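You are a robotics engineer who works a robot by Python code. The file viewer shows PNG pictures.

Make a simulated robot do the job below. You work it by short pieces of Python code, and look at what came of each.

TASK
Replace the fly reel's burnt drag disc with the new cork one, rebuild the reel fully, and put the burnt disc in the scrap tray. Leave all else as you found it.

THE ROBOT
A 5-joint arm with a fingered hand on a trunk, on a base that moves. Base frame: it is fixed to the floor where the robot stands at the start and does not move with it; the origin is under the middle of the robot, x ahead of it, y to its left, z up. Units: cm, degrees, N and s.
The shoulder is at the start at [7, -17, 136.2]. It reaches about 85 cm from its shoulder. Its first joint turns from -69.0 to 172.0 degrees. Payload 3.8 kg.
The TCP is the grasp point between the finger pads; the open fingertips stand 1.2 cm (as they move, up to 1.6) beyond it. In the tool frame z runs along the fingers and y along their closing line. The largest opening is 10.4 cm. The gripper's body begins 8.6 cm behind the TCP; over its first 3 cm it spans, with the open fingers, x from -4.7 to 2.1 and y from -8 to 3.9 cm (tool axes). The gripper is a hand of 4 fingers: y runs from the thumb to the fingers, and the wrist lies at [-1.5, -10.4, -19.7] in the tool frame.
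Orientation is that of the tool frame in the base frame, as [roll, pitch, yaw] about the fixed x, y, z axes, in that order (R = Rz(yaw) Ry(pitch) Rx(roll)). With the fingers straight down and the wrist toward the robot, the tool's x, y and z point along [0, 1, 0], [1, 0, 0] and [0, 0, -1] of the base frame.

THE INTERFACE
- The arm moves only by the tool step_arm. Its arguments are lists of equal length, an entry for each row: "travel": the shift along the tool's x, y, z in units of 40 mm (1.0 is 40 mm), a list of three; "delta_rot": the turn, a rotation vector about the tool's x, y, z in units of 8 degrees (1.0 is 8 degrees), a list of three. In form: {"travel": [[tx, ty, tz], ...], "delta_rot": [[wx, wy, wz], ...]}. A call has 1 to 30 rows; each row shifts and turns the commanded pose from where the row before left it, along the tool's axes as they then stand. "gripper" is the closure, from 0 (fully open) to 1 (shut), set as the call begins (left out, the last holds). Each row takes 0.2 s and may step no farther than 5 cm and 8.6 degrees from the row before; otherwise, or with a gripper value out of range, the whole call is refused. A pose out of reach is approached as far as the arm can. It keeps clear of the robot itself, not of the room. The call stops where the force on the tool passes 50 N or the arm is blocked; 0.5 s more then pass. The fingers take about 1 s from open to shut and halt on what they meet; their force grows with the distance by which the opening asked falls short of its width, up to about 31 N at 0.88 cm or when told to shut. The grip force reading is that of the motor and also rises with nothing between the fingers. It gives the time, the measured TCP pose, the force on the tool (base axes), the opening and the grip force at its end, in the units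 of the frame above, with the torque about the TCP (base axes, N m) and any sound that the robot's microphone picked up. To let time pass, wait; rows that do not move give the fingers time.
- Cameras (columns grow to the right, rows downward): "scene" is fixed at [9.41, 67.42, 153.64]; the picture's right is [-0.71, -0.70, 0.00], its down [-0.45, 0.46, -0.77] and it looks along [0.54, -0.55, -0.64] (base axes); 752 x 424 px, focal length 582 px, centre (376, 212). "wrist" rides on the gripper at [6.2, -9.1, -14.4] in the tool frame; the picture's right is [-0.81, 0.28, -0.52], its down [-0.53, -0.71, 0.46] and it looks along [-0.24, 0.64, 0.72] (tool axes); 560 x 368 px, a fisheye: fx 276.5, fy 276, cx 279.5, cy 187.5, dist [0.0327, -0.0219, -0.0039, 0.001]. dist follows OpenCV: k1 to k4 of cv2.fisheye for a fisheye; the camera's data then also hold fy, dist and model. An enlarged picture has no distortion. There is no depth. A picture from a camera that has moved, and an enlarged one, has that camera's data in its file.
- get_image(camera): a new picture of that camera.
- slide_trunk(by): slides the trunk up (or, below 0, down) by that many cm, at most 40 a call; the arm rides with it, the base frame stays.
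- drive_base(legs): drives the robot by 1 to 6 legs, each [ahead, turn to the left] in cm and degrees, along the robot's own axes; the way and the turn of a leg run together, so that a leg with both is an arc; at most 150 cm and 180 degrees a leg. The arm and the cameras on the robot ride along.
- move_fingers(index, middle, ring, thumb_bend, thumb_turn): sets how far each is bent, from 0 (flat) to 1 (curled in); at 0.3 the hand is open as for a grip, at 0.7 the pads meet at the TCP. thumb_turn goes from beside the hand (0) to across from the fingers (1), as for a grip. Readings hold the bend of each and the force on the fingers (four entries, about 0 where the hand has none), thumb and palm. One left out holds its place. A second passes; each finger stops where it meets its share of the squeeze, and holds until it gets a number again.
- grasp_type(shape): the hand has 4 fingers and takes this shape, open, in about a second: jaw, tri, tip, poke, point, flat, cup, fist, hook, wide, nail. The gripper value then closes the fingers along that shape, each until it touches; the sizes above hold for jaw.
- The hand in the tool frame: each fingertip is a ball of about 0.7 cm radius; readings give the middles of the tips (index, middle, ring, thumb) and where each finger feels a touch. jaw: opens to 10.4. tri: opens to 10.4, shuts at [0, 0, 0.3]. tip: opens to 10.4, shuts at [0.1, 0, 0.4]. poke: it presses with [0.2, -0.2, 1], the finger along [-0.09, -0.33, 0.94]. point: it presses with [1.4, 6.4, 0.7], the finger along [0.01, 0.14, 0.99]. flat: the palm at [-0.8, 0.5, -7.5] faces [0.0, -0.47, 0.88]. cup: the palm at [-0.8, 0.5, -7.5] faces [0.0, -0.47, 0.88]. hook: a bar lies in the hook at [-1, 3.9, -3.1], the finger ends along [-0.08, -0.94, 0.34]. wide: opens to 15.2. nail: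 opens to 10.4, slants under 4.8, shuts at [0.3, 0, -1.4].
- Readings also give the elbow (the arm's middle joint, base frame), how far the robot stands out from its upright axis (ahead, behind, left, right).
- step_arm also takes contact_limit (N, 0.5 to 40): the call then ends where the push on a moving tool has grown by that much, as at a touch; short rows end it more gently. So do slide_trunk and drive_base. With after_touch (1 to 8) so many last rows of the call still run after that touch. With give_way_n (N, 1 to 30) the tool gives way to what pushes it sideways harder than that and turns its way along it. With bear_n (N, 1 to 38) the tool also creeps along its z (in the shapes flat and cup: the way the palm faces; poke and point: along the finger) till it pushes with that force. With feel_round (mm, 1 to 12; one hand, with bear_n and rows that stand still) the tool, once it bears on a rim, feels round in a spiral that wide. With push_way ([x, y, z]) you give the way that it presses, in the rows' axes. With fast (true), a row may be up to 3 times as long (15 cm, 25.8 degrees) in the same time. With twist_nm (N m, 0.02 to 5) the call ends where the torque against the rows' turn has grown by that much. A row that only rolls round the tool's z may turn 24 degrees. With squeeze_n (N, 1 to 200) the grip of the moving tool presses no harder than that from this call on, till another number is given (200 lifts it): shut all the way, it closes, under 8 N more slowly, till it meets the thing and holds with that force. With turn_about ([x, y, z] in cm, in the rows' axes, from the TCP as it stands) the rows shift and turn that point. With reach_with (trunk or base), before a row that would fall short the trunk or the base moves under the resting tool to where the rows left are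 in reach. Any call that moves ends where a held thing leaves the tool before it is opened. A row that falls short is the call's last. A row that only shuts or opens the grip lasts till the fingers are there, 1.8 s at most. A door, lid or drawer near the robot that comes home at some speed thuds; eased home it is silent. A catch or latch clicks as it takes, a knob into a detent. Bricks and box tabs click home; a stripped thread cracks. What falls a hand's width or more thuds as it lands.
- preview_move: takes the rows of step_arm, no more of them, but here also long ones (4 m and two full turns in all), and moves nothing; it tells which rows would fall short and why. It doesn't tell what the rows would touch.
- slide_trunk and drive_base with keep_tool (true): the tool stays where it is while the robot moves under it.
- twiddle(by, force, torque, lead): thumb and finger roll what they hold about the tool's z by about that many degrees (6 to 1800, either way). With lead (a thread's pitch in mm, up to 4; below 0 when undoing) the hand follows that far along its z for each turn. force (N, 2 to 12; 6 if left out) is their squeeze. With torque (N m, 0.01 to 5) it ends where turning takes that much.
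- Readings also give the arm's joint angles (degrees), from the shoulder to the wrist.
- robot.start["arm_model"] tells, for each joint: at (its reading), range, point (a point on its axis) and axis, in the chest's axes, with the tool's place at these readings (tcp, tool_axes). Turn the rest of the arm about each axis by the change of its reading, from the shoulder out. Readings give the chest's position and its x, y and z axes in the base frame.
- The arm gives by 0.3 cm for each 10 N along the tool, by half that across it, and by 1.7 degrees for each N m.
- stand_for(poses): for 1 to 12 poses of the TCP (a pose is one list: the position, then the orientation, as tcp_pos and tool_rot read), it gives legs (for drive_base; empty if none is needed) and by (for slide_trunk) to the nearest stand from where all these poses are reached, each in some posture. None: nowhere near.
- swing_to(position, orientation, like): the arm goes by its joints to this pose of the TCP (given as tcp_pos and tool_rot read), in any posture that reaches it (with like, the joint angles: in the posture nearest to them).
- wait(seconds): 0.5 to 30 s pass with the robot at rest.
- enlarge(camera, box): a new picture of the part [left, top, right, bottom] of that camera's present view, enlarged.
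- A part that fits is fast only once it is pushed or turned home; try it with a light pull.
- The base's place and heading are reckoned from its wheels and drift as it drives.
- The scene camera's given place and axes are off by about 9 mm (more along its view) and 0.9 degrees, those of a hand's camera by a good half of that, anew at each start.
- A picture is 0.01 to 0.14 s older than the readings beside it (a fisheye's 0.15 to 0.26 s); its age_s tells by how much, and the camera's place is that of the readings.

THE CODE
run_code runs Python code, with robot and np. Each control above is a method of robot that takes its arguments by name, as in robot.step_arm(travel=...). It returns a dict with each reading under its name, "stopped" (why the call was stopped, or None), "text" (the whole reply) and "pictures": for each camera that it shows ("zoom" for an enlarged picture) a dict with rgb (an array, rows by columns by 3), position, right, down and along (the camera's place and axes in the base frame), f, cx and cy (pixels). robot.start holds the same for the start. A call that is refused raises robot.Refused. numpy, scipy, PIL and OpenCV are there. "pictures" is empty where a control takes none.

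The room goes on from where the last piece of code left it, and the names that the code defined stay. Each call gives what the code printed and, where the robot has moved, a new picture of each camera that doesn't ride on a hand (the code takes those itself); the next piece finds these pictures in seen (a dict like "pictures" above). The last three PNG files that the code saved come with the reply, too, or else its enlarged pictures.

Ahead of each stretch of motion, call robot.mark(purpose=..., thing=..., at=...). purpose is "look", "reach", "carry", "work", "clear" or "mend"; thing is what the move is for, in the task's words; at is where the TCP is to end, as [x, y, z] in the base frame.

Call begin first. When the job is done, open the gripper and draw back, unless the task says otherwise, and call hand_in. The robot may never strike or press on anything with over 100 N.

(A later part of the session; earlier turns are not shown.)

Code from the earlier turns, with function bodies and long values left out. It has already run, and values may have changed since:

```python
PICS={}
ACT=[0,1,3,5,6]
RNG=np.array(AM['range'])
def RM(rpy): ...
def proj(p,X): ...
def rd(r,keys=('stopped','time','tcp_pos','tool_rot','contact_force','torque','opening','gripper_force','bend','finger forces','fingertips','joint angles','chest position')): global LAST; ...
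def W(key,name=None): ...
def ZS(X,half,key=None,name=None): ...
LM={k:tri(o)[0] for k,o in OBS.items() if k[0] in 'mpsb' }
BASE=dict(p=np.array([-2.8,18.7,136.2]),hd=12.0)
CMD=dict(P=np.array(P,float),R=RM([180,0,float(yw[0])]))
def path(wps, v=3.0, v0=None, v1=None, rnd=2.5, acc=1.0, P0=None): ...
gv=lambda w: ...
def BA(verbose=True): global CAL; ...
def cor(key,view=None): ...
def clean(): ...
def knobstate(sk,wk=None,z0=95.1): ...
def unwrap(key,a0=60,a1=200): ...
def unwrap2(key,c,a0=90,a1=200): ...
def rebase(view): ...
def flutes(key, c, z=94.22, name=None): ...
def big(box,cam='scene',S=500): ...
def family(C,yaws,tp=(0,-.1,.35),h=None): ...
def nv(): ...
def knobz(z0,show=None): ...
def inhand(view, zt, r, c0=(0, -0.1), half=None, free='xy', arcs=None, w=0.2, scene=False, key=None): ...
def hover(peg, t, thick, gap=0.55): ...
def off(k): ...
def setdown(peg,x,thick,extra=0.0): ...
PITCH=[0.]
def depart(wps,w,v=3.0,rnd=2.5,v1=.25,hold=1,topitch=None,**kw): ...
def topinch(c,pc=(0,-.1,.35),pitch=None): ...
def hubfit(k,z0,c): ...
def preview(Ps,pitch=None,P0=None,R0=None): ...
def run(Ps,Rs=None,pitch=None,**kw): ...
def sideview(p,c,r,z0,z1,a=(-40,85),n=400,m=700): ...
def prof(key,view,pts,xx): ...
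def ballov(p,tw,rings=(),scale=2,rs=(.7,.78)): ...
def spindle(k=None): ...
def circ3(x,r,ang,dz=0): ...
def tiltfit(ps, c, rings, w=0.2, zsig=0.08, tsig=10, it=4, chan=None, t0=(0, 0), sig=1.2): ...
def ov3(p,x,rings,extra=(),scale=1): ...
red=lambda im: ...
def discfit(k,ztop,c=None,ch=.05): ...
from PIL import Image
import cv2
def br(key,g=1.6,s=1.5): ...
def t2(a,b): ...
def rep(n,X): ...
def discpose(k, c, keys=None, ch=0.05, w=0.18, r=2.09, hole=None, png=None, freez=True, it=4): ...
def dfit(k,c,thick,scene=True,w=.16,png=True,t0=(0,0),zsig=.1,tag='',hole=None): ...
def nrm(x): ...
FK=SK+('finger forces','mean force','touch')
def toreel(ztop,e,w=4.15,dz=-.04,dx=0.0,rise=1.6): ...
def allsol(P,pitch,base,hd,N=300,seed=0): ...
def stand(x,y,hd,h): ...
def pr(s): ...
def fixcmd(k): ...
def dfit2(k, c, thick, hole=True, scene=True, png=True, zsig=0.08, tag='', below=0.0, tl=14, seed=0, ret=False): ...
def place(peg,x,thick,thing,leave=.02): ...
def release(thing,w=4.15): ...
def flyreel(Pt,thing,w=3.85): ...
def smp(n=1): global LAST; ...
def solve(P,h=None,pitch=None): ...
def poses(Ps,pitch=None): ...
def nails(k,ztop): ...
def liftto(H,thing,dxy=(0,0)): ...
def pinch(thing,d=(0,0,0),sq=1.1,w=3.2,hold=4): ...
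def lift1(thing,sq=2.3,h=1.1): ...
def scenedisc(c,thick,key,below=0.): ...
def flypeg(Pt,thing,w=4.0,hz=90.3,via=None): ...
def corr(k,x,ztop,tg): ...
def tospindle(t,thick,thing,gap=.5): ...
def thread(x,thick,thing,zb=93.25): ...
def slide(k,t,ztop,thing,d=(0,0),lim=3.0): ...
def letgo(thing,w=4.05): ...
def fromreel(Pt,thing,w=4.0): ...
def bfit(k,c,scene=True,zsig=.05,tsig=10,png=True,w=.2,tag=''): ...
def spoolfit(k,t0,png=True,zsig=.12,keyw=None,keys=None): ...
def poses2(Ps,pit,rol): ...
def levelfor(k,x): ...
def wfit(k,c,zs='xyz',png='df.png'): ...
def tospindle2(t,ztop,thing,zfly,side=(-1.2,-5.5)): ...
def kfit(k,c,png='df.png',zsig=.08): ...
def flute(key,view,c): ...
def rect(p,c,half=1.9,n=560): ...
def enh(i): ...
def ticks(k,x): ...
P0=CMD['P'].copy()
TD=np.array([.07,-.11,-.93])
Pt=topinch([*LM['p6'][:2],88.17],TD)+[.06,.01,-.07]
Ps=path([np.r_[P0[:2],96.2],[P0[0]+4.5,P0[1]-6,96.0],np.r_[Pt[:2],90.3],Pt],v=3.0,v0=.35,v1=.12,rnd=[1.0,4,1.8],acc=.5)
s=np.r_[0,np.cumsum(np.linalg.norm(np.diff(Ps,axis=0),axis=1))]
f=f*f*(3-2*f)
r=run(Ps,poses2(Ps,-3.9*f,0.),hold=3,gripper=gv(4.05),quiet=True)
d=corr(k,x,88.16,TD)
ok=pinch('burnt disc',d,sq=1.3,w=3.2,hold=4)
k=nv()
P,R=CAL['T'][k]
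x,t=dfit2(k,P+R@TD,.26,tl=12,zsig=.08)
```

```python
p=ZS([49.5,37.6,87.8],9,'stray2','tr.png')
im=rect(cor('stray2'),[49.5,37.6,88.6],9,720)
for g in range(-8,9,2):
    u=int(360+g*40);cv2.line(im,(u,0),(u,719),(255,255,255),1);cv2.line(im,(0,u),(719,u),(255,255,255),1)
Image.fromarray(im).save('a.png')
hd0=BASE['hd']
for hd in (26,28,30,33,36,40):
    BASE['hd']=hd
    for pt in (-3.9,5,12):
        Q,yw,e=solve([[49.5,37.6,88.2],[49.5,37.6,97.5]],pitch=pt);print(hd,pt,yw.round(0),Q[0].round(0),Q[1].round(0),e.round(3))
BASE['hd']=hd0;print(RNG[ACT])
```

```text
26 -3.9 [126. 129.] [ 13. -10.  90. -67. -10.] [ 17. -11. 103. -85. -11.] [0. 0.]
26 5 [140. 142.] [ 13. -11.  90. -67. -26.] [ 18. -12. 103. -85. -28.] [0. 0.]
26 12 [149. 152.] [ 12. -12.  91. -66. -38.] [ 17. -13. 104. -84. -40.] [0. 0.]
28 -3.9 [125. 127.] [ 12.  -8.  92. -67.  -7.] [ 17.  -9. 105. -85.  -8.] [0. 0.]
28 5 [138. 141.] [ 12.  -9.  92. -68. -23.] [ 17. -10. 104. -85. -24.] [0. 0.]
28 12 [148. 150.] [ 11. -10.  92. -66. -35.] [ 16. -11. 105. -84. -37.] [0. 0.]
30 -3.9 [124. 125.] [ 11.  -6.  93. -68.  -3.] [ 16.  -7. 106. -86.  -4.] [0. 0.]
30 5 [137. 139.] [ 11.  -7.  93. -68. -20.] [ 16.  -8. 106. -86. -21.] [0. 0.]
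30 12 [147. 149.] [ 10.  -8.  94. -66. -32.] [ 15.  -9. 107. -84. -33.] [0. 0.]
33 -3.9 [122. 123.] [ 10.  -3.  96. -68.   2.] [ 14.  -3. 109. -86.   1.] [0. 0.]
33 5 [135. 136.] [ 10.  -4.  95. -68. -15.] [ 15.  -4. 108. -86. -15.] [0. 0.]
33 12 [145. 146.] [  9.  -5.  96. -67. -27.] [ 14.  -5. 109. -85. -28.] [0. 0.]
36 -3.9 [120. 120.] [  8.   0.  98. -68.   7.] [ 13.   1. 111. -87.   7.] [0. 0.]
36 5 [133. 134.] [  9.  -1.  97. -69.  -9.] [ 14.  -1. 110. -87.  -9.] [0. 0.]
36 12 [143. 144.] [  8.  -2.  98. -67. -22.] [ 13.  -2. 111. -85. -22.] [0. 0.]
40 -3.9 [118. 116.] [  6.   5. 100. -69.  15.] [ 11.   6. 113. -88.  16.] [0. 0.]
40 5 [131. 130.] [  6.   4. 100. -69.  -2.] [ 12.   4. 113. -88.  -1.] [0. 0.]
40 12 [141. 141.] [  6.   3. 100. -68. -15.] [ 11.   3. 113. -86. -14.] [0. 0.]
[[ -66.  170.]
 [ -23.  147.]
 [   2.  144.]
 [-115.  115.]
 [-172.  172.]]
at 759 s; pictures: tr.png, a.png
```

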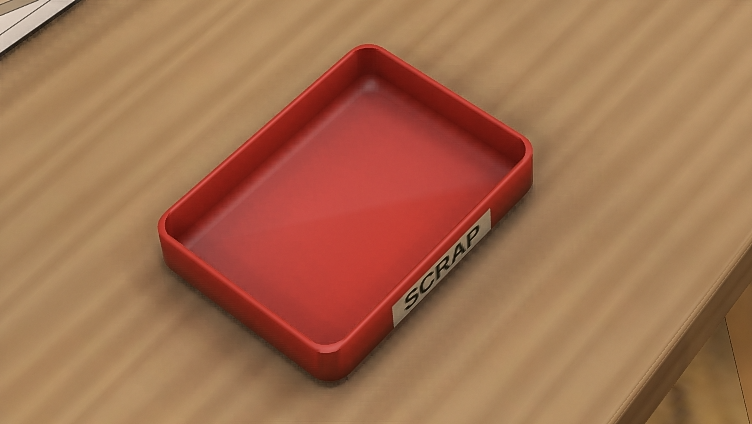

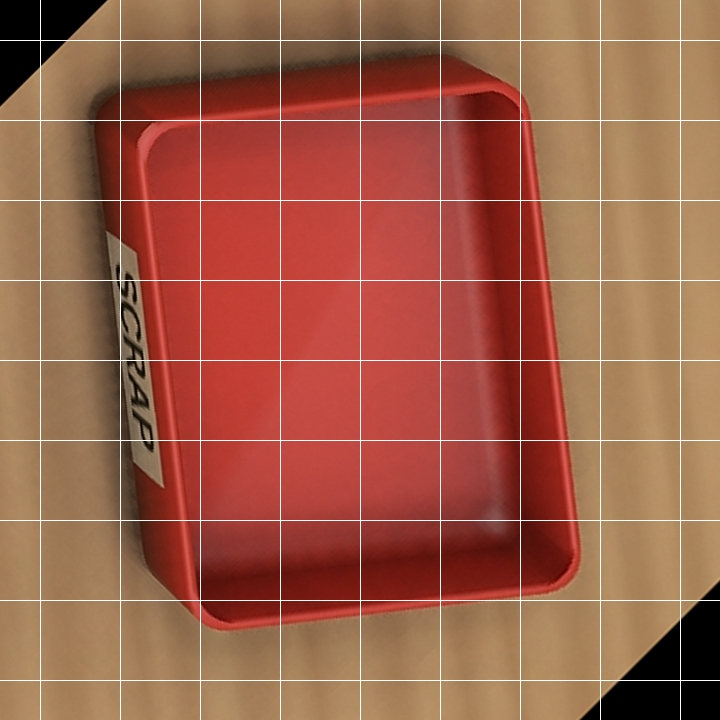

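```python
TH_=19.;T=np.array([49.6,37.65]);b=BASE['p'][:2]
v=T-b;a=np.radians(-TH_);pre=b+np.array([[np.cos(a),-np.sin(a)],[np.sin(a),np.cos(a)]])@v;print(pre)
P0=CMD['P'].copy()
Ps=path([P0+[0,0,3],[64.5,1.5,97.2],np.r_[pre,97.2]],v=3.0,v0=.6,v1=.5,rnd=[2.5,5],acc=.6);print(Ps.round(1).tolist())
robot.mark(purpose='carry',thing='burnt disc',at=[*T,88.0])
r=run(Ps,quiet=True);rd(r,FK+('joint angles',))
if not r['stopped']:
    r=robot.drive_base(legs=[[0,TH_]]);print(r['text'])
```

```text
[52.91468989 19.55780571]
[[71.4, -11.0, 89.1], [71.2, -10.7, 90.5], [70.5, -9.4, 92.0], [69.4, -7.4, 93.0], [68.1, -5.0, 94.1], [66.8, -2.7, 95.2], [65.4, -0.3, 96.2], [64.0, 2.2, 96.8], [62.5, 4.6, 97.2], [60.9, 7.1, 97.2], [59.4, 9.5, 97.2], [57.8, 11.9, 97.2], [56.3, 14.3, 97.2], [55.0, 16.4, 97.2], [54.0, 17.9, 97.2], [53.3, 19.0, 97.2], [52.9, 19.6, 97.2]]
stopped: None | time: 762.7 | tcp_pos: [52.69, 19.51, 97.38] | contact_force: [-0.1, -0.2, -0.2] | opening: 3.48 | finger forces: [2.3, 0.0, 0.0, 0.0, 2.1, 0.0] | touch: [[-0.27, 2.04, -0.77], None, None, [-0.18, -2.11, -0.69]] | joint angles: [15.1, -5.5, 0.0, 107.1, 0.0, -85.6, -2.6]
  extra: {'touch': [[-0.27, 2.04, -0.77], None, None, [-0.18, -2.11, -0.69]], "joints allow a turn about the tool's z of": [0.0, 0.0]}
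time: 764.2
tcp_pos: [49.49, 37.81, 97.32]
tool_rot: [-179.8, -3.8, 125.0]
contact_force: [0.4, -0.5, -0.2]
torque: [0.01, 0.0, -0.01]
opening: 3.48
gripper_force: 2.4
shape: nail
bend: [0.68, 0.96, 0.98, 0.46, 1.0]
finger forces: [2.2, 0.0, 0.1, 0.0, 2.2, 0.0]
fingertips: [[0.18, 2.5, -1.32], [-0.89, -0.34, -5.18], [-2.51, -0.65, -6.06], [0.1, -2.56, -1.37]]
touch: [[-0.31, 1.94, -0.87], -, -, [-0.19, -2.05, -0.77]]
joint angles: [15.2, -5.5, 0.0, 106.9, 0.0, -85.6, -2.6]
elbow: [20.35, 16.93, 104.18]
trunk travel left (down, up): [-81.4, 12.6]
robot x, y, heading: [-2.6, 18.67, 31.2]
stands out: [61.0, 27.2, 30.9, 30.9]
chest position: [-2.63, 18.63, 136.09]
chest axes: [[0.8541, 0.5201, 0.0001], [-0.5201, 0.8541, 0.0005], [0.0002, -0.0005, 1.0]]
at 764 s; pictures: scene
```

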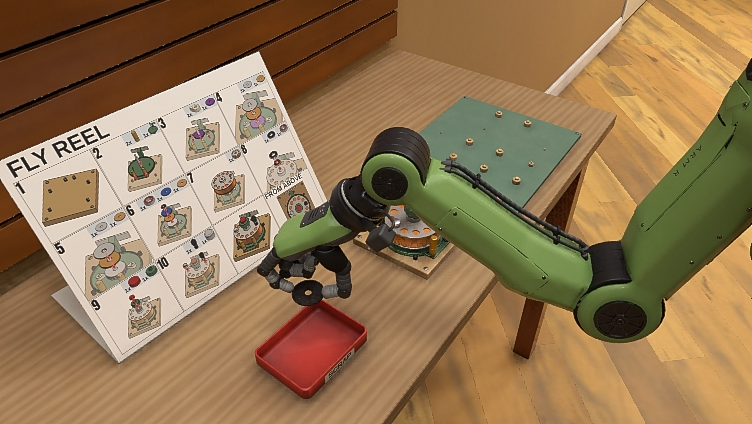

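```python
BASE['hd']=31.3;BASE['p']=np.array([-2.74,18.62,136.12])
CMD['P']=np.array([49.52,37.82,97.26]);CMD['R']=RM([180,-3.9,125.0]);print(solve([CMD['P']])[1])
P,R=np.array([49.49,37.81,97.32]),RM([180.2,-3.8,125.0])
c=scenedisc(P+R@t,.26,'sbd');print(c-(P+R@t))
ZS(P+[0,0,1.5],7,'shand');p=cor('shand');im=p['rgb'].copy();dd=c-(P+R@t)
for y in range(-7,8):
    for z in (0,-1,-2,-3,-4):
        u,v=proj(p,(P+dd+R@np.array([0,y,z]))[None])[0];cv2.circle(im,(int(u),int(v)),2,(255,255,0) if y%5 else (0,255,255),-1)
Image.fromarray(cv2.resize(im,None,fx=2,fy=2,interpolation=cv2.INTER_CUBIC)).save('a.png')
```

```text
[124.65386797]
  scene disc [49.47  37.472 98.203] (70, 0.93)
[ 3.81731290e-02 -2.40737941e-01 -3.56068371e-05]
at 764 s; pictures: a.png
```

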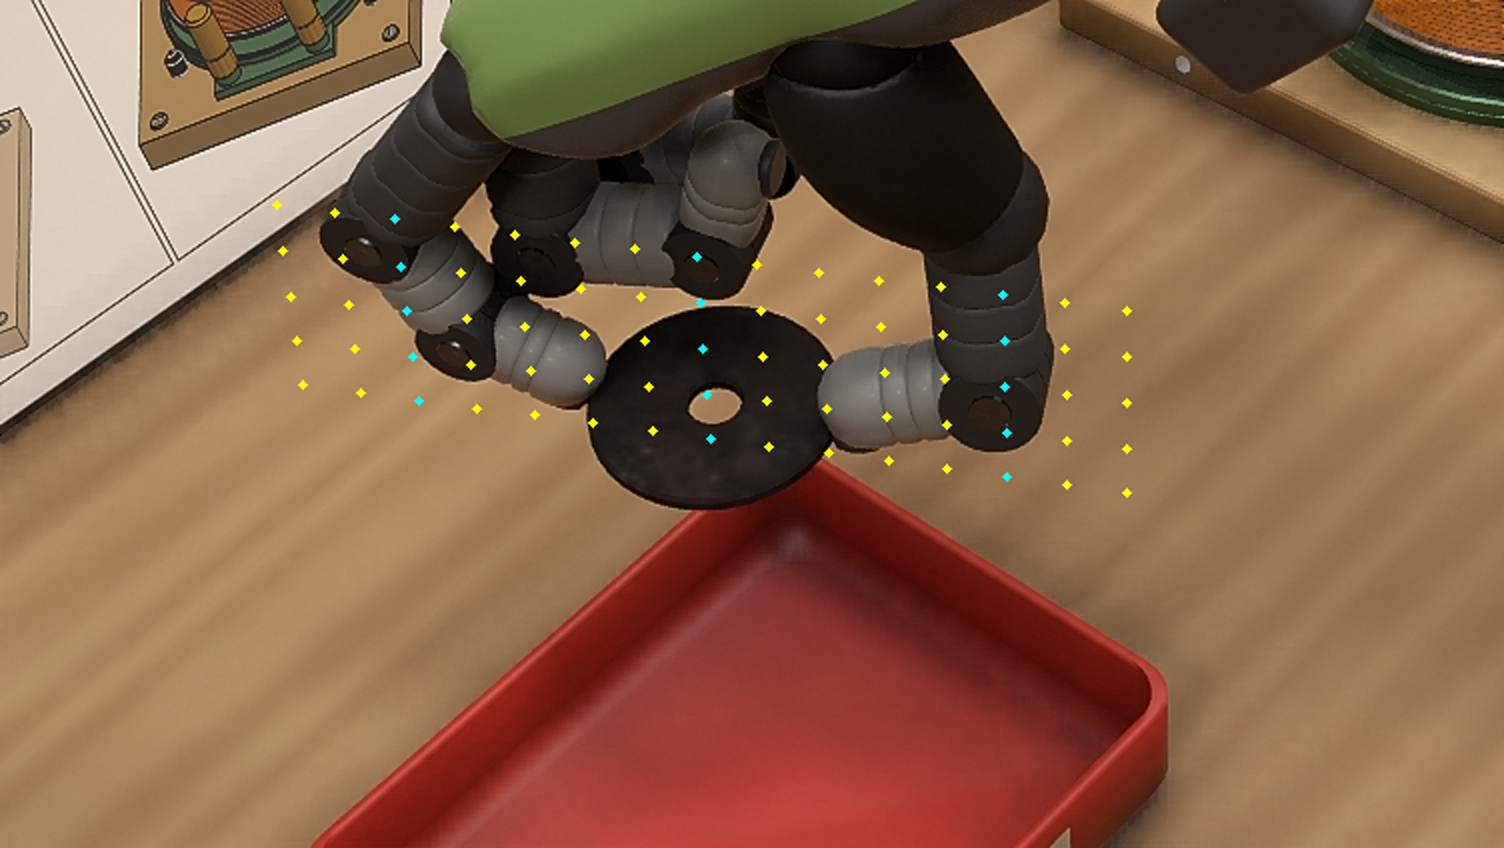

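```python
P0=CMD['P'].copy();Pt=np.array([49.75,38.05,87.85])
robot.mark(purpose='carry',thing='burnt disc',at=Pt.tolist())
Ps=path([Pt],v=2.2,v0=.5,v1=.15,acc=.4)
r=run(Ps,quiet=True);rd(r,FK)
ZS([49.5,37.6,88.5],8,'stray3','tr.png')
```

```text
stopped: None | time: 766.7 | tcp_pos: [49.72, 38.04, 87.8] | contact_force: [0.0, -0.6, 0.1] | opening: 3.48 | finger forces: [2.2, 0.0, 0.0, 0.0, 2.3, 0.0] | touch: [[-0.26, 1.99, -0.76], None, None, [-0.23, -2.04, -0.67]]
  extra: {'touch': [[-0.26, 1.99, -0.76], None, None, [-0.23, -2.04, -0.67]], "joints allow a turn about the tool's z of": [0.0, 0.0]}
at 767 s; pictures: scene, tr.png
```

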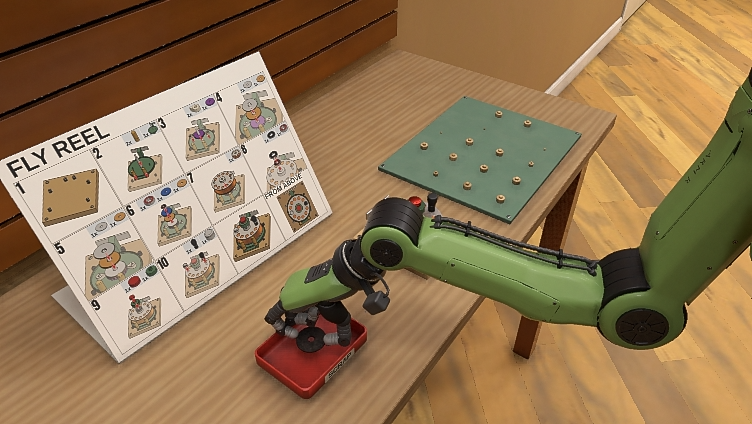

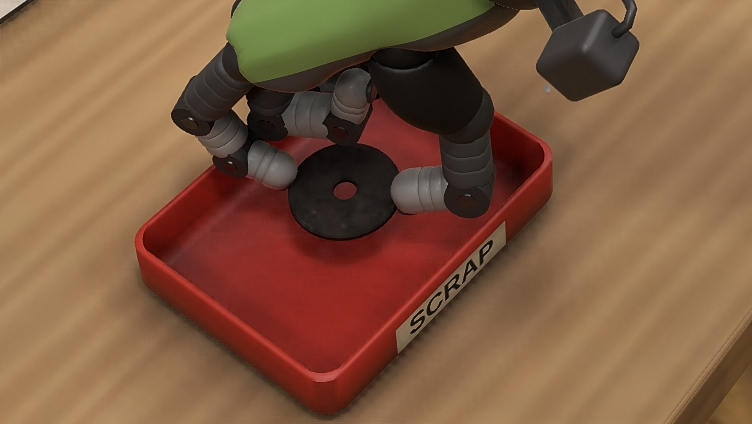

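```python
P0=CMD['P'].copy();Pe=np.array([44.5,31.5,103.])
print(solve([Pe])[0].round(0))
robot.mark(purpose='clear',thing='burnt disc',at=Pe.tolist())
r=run([P0,P0,P0+[0,0,.3],P0+[0,0,1.0],P0+[0,0,2.2]],gripper=gv(4.35),quiet=True);rd(r,FK)
Ps=path([P0+[0,0,7],Pe],v=3.0,v0=1.3,v1=.4,rnd=4,acc=.6)
r=run(Ps,hold=2,gripper=0.,quiet=True);rd(r,FK)
ZS([49.5,37.6,87.5],8,'stray4','tr.png');ZS([54.85,10.9,92],7,'sbig4','b.png')
W('wend');Image.fromarray(cv2.resize(PICS['wend']['rgb'],None,fx=2,fy=2,interpolation=cv2.INTER_CUBIC)).save('w.png')
```

```text
[[  10.   -3.  129. -102.    2.]]
stopped: None | time: 768.8 | tcp_pos: [49.72, 38.12, 90.09] | contact_force: [1.0, 0.4, -0.3] | opening: 4.27 | finger forces: [0.1, 0.0, 0.0, 0.0, 0.1, 0.1]
  extra: {"joints allow a turn about the tool's z of": [0.0, 0.0]}
stopped: None | time: 771.0 | tcp_pos: [44.39, 31.57, 103.03] | contact_force: [-0.3, -0.1, 0.1] | opening: 9.69 | finger forces: [0.0, 0.1, 0.1, 0.0, 0.0, 0.0] | mean force: [-0.4, -0.27, 0.53]
  extra: {'mean force': [-0.4, -0.27, 0.53], "joints allow a turn about the tool's z of": [0.0, 0.0]}
at 772 s; pictures: scene, tr.png, b.png, w.png
```

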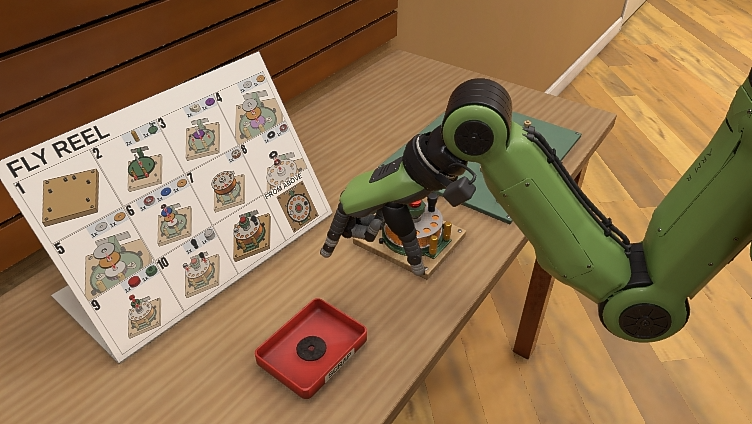

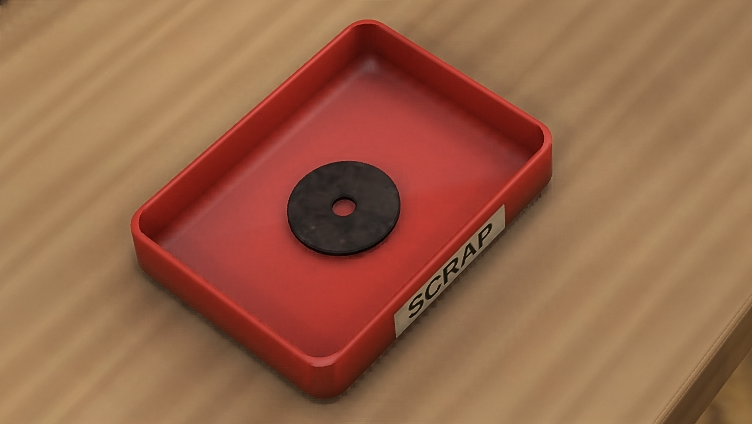

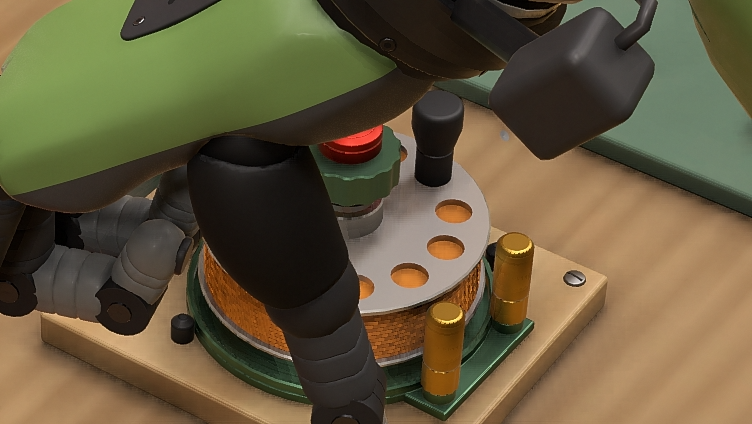

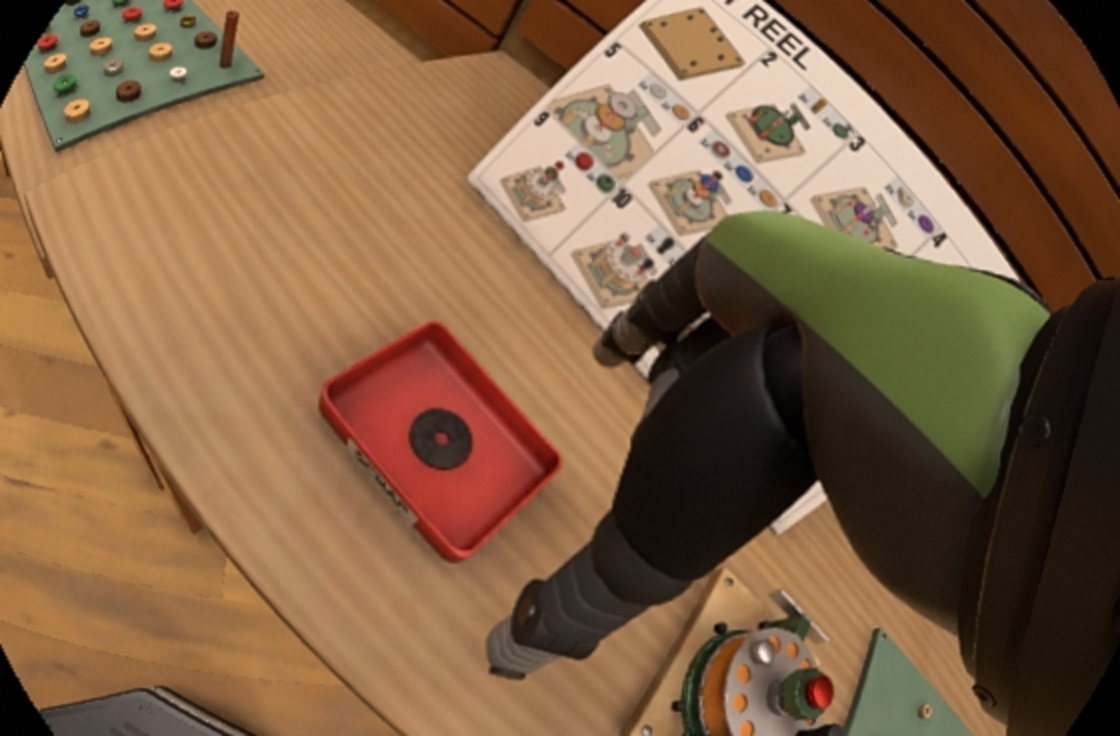

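Request:
hand_in()

```text
Handed in.
```

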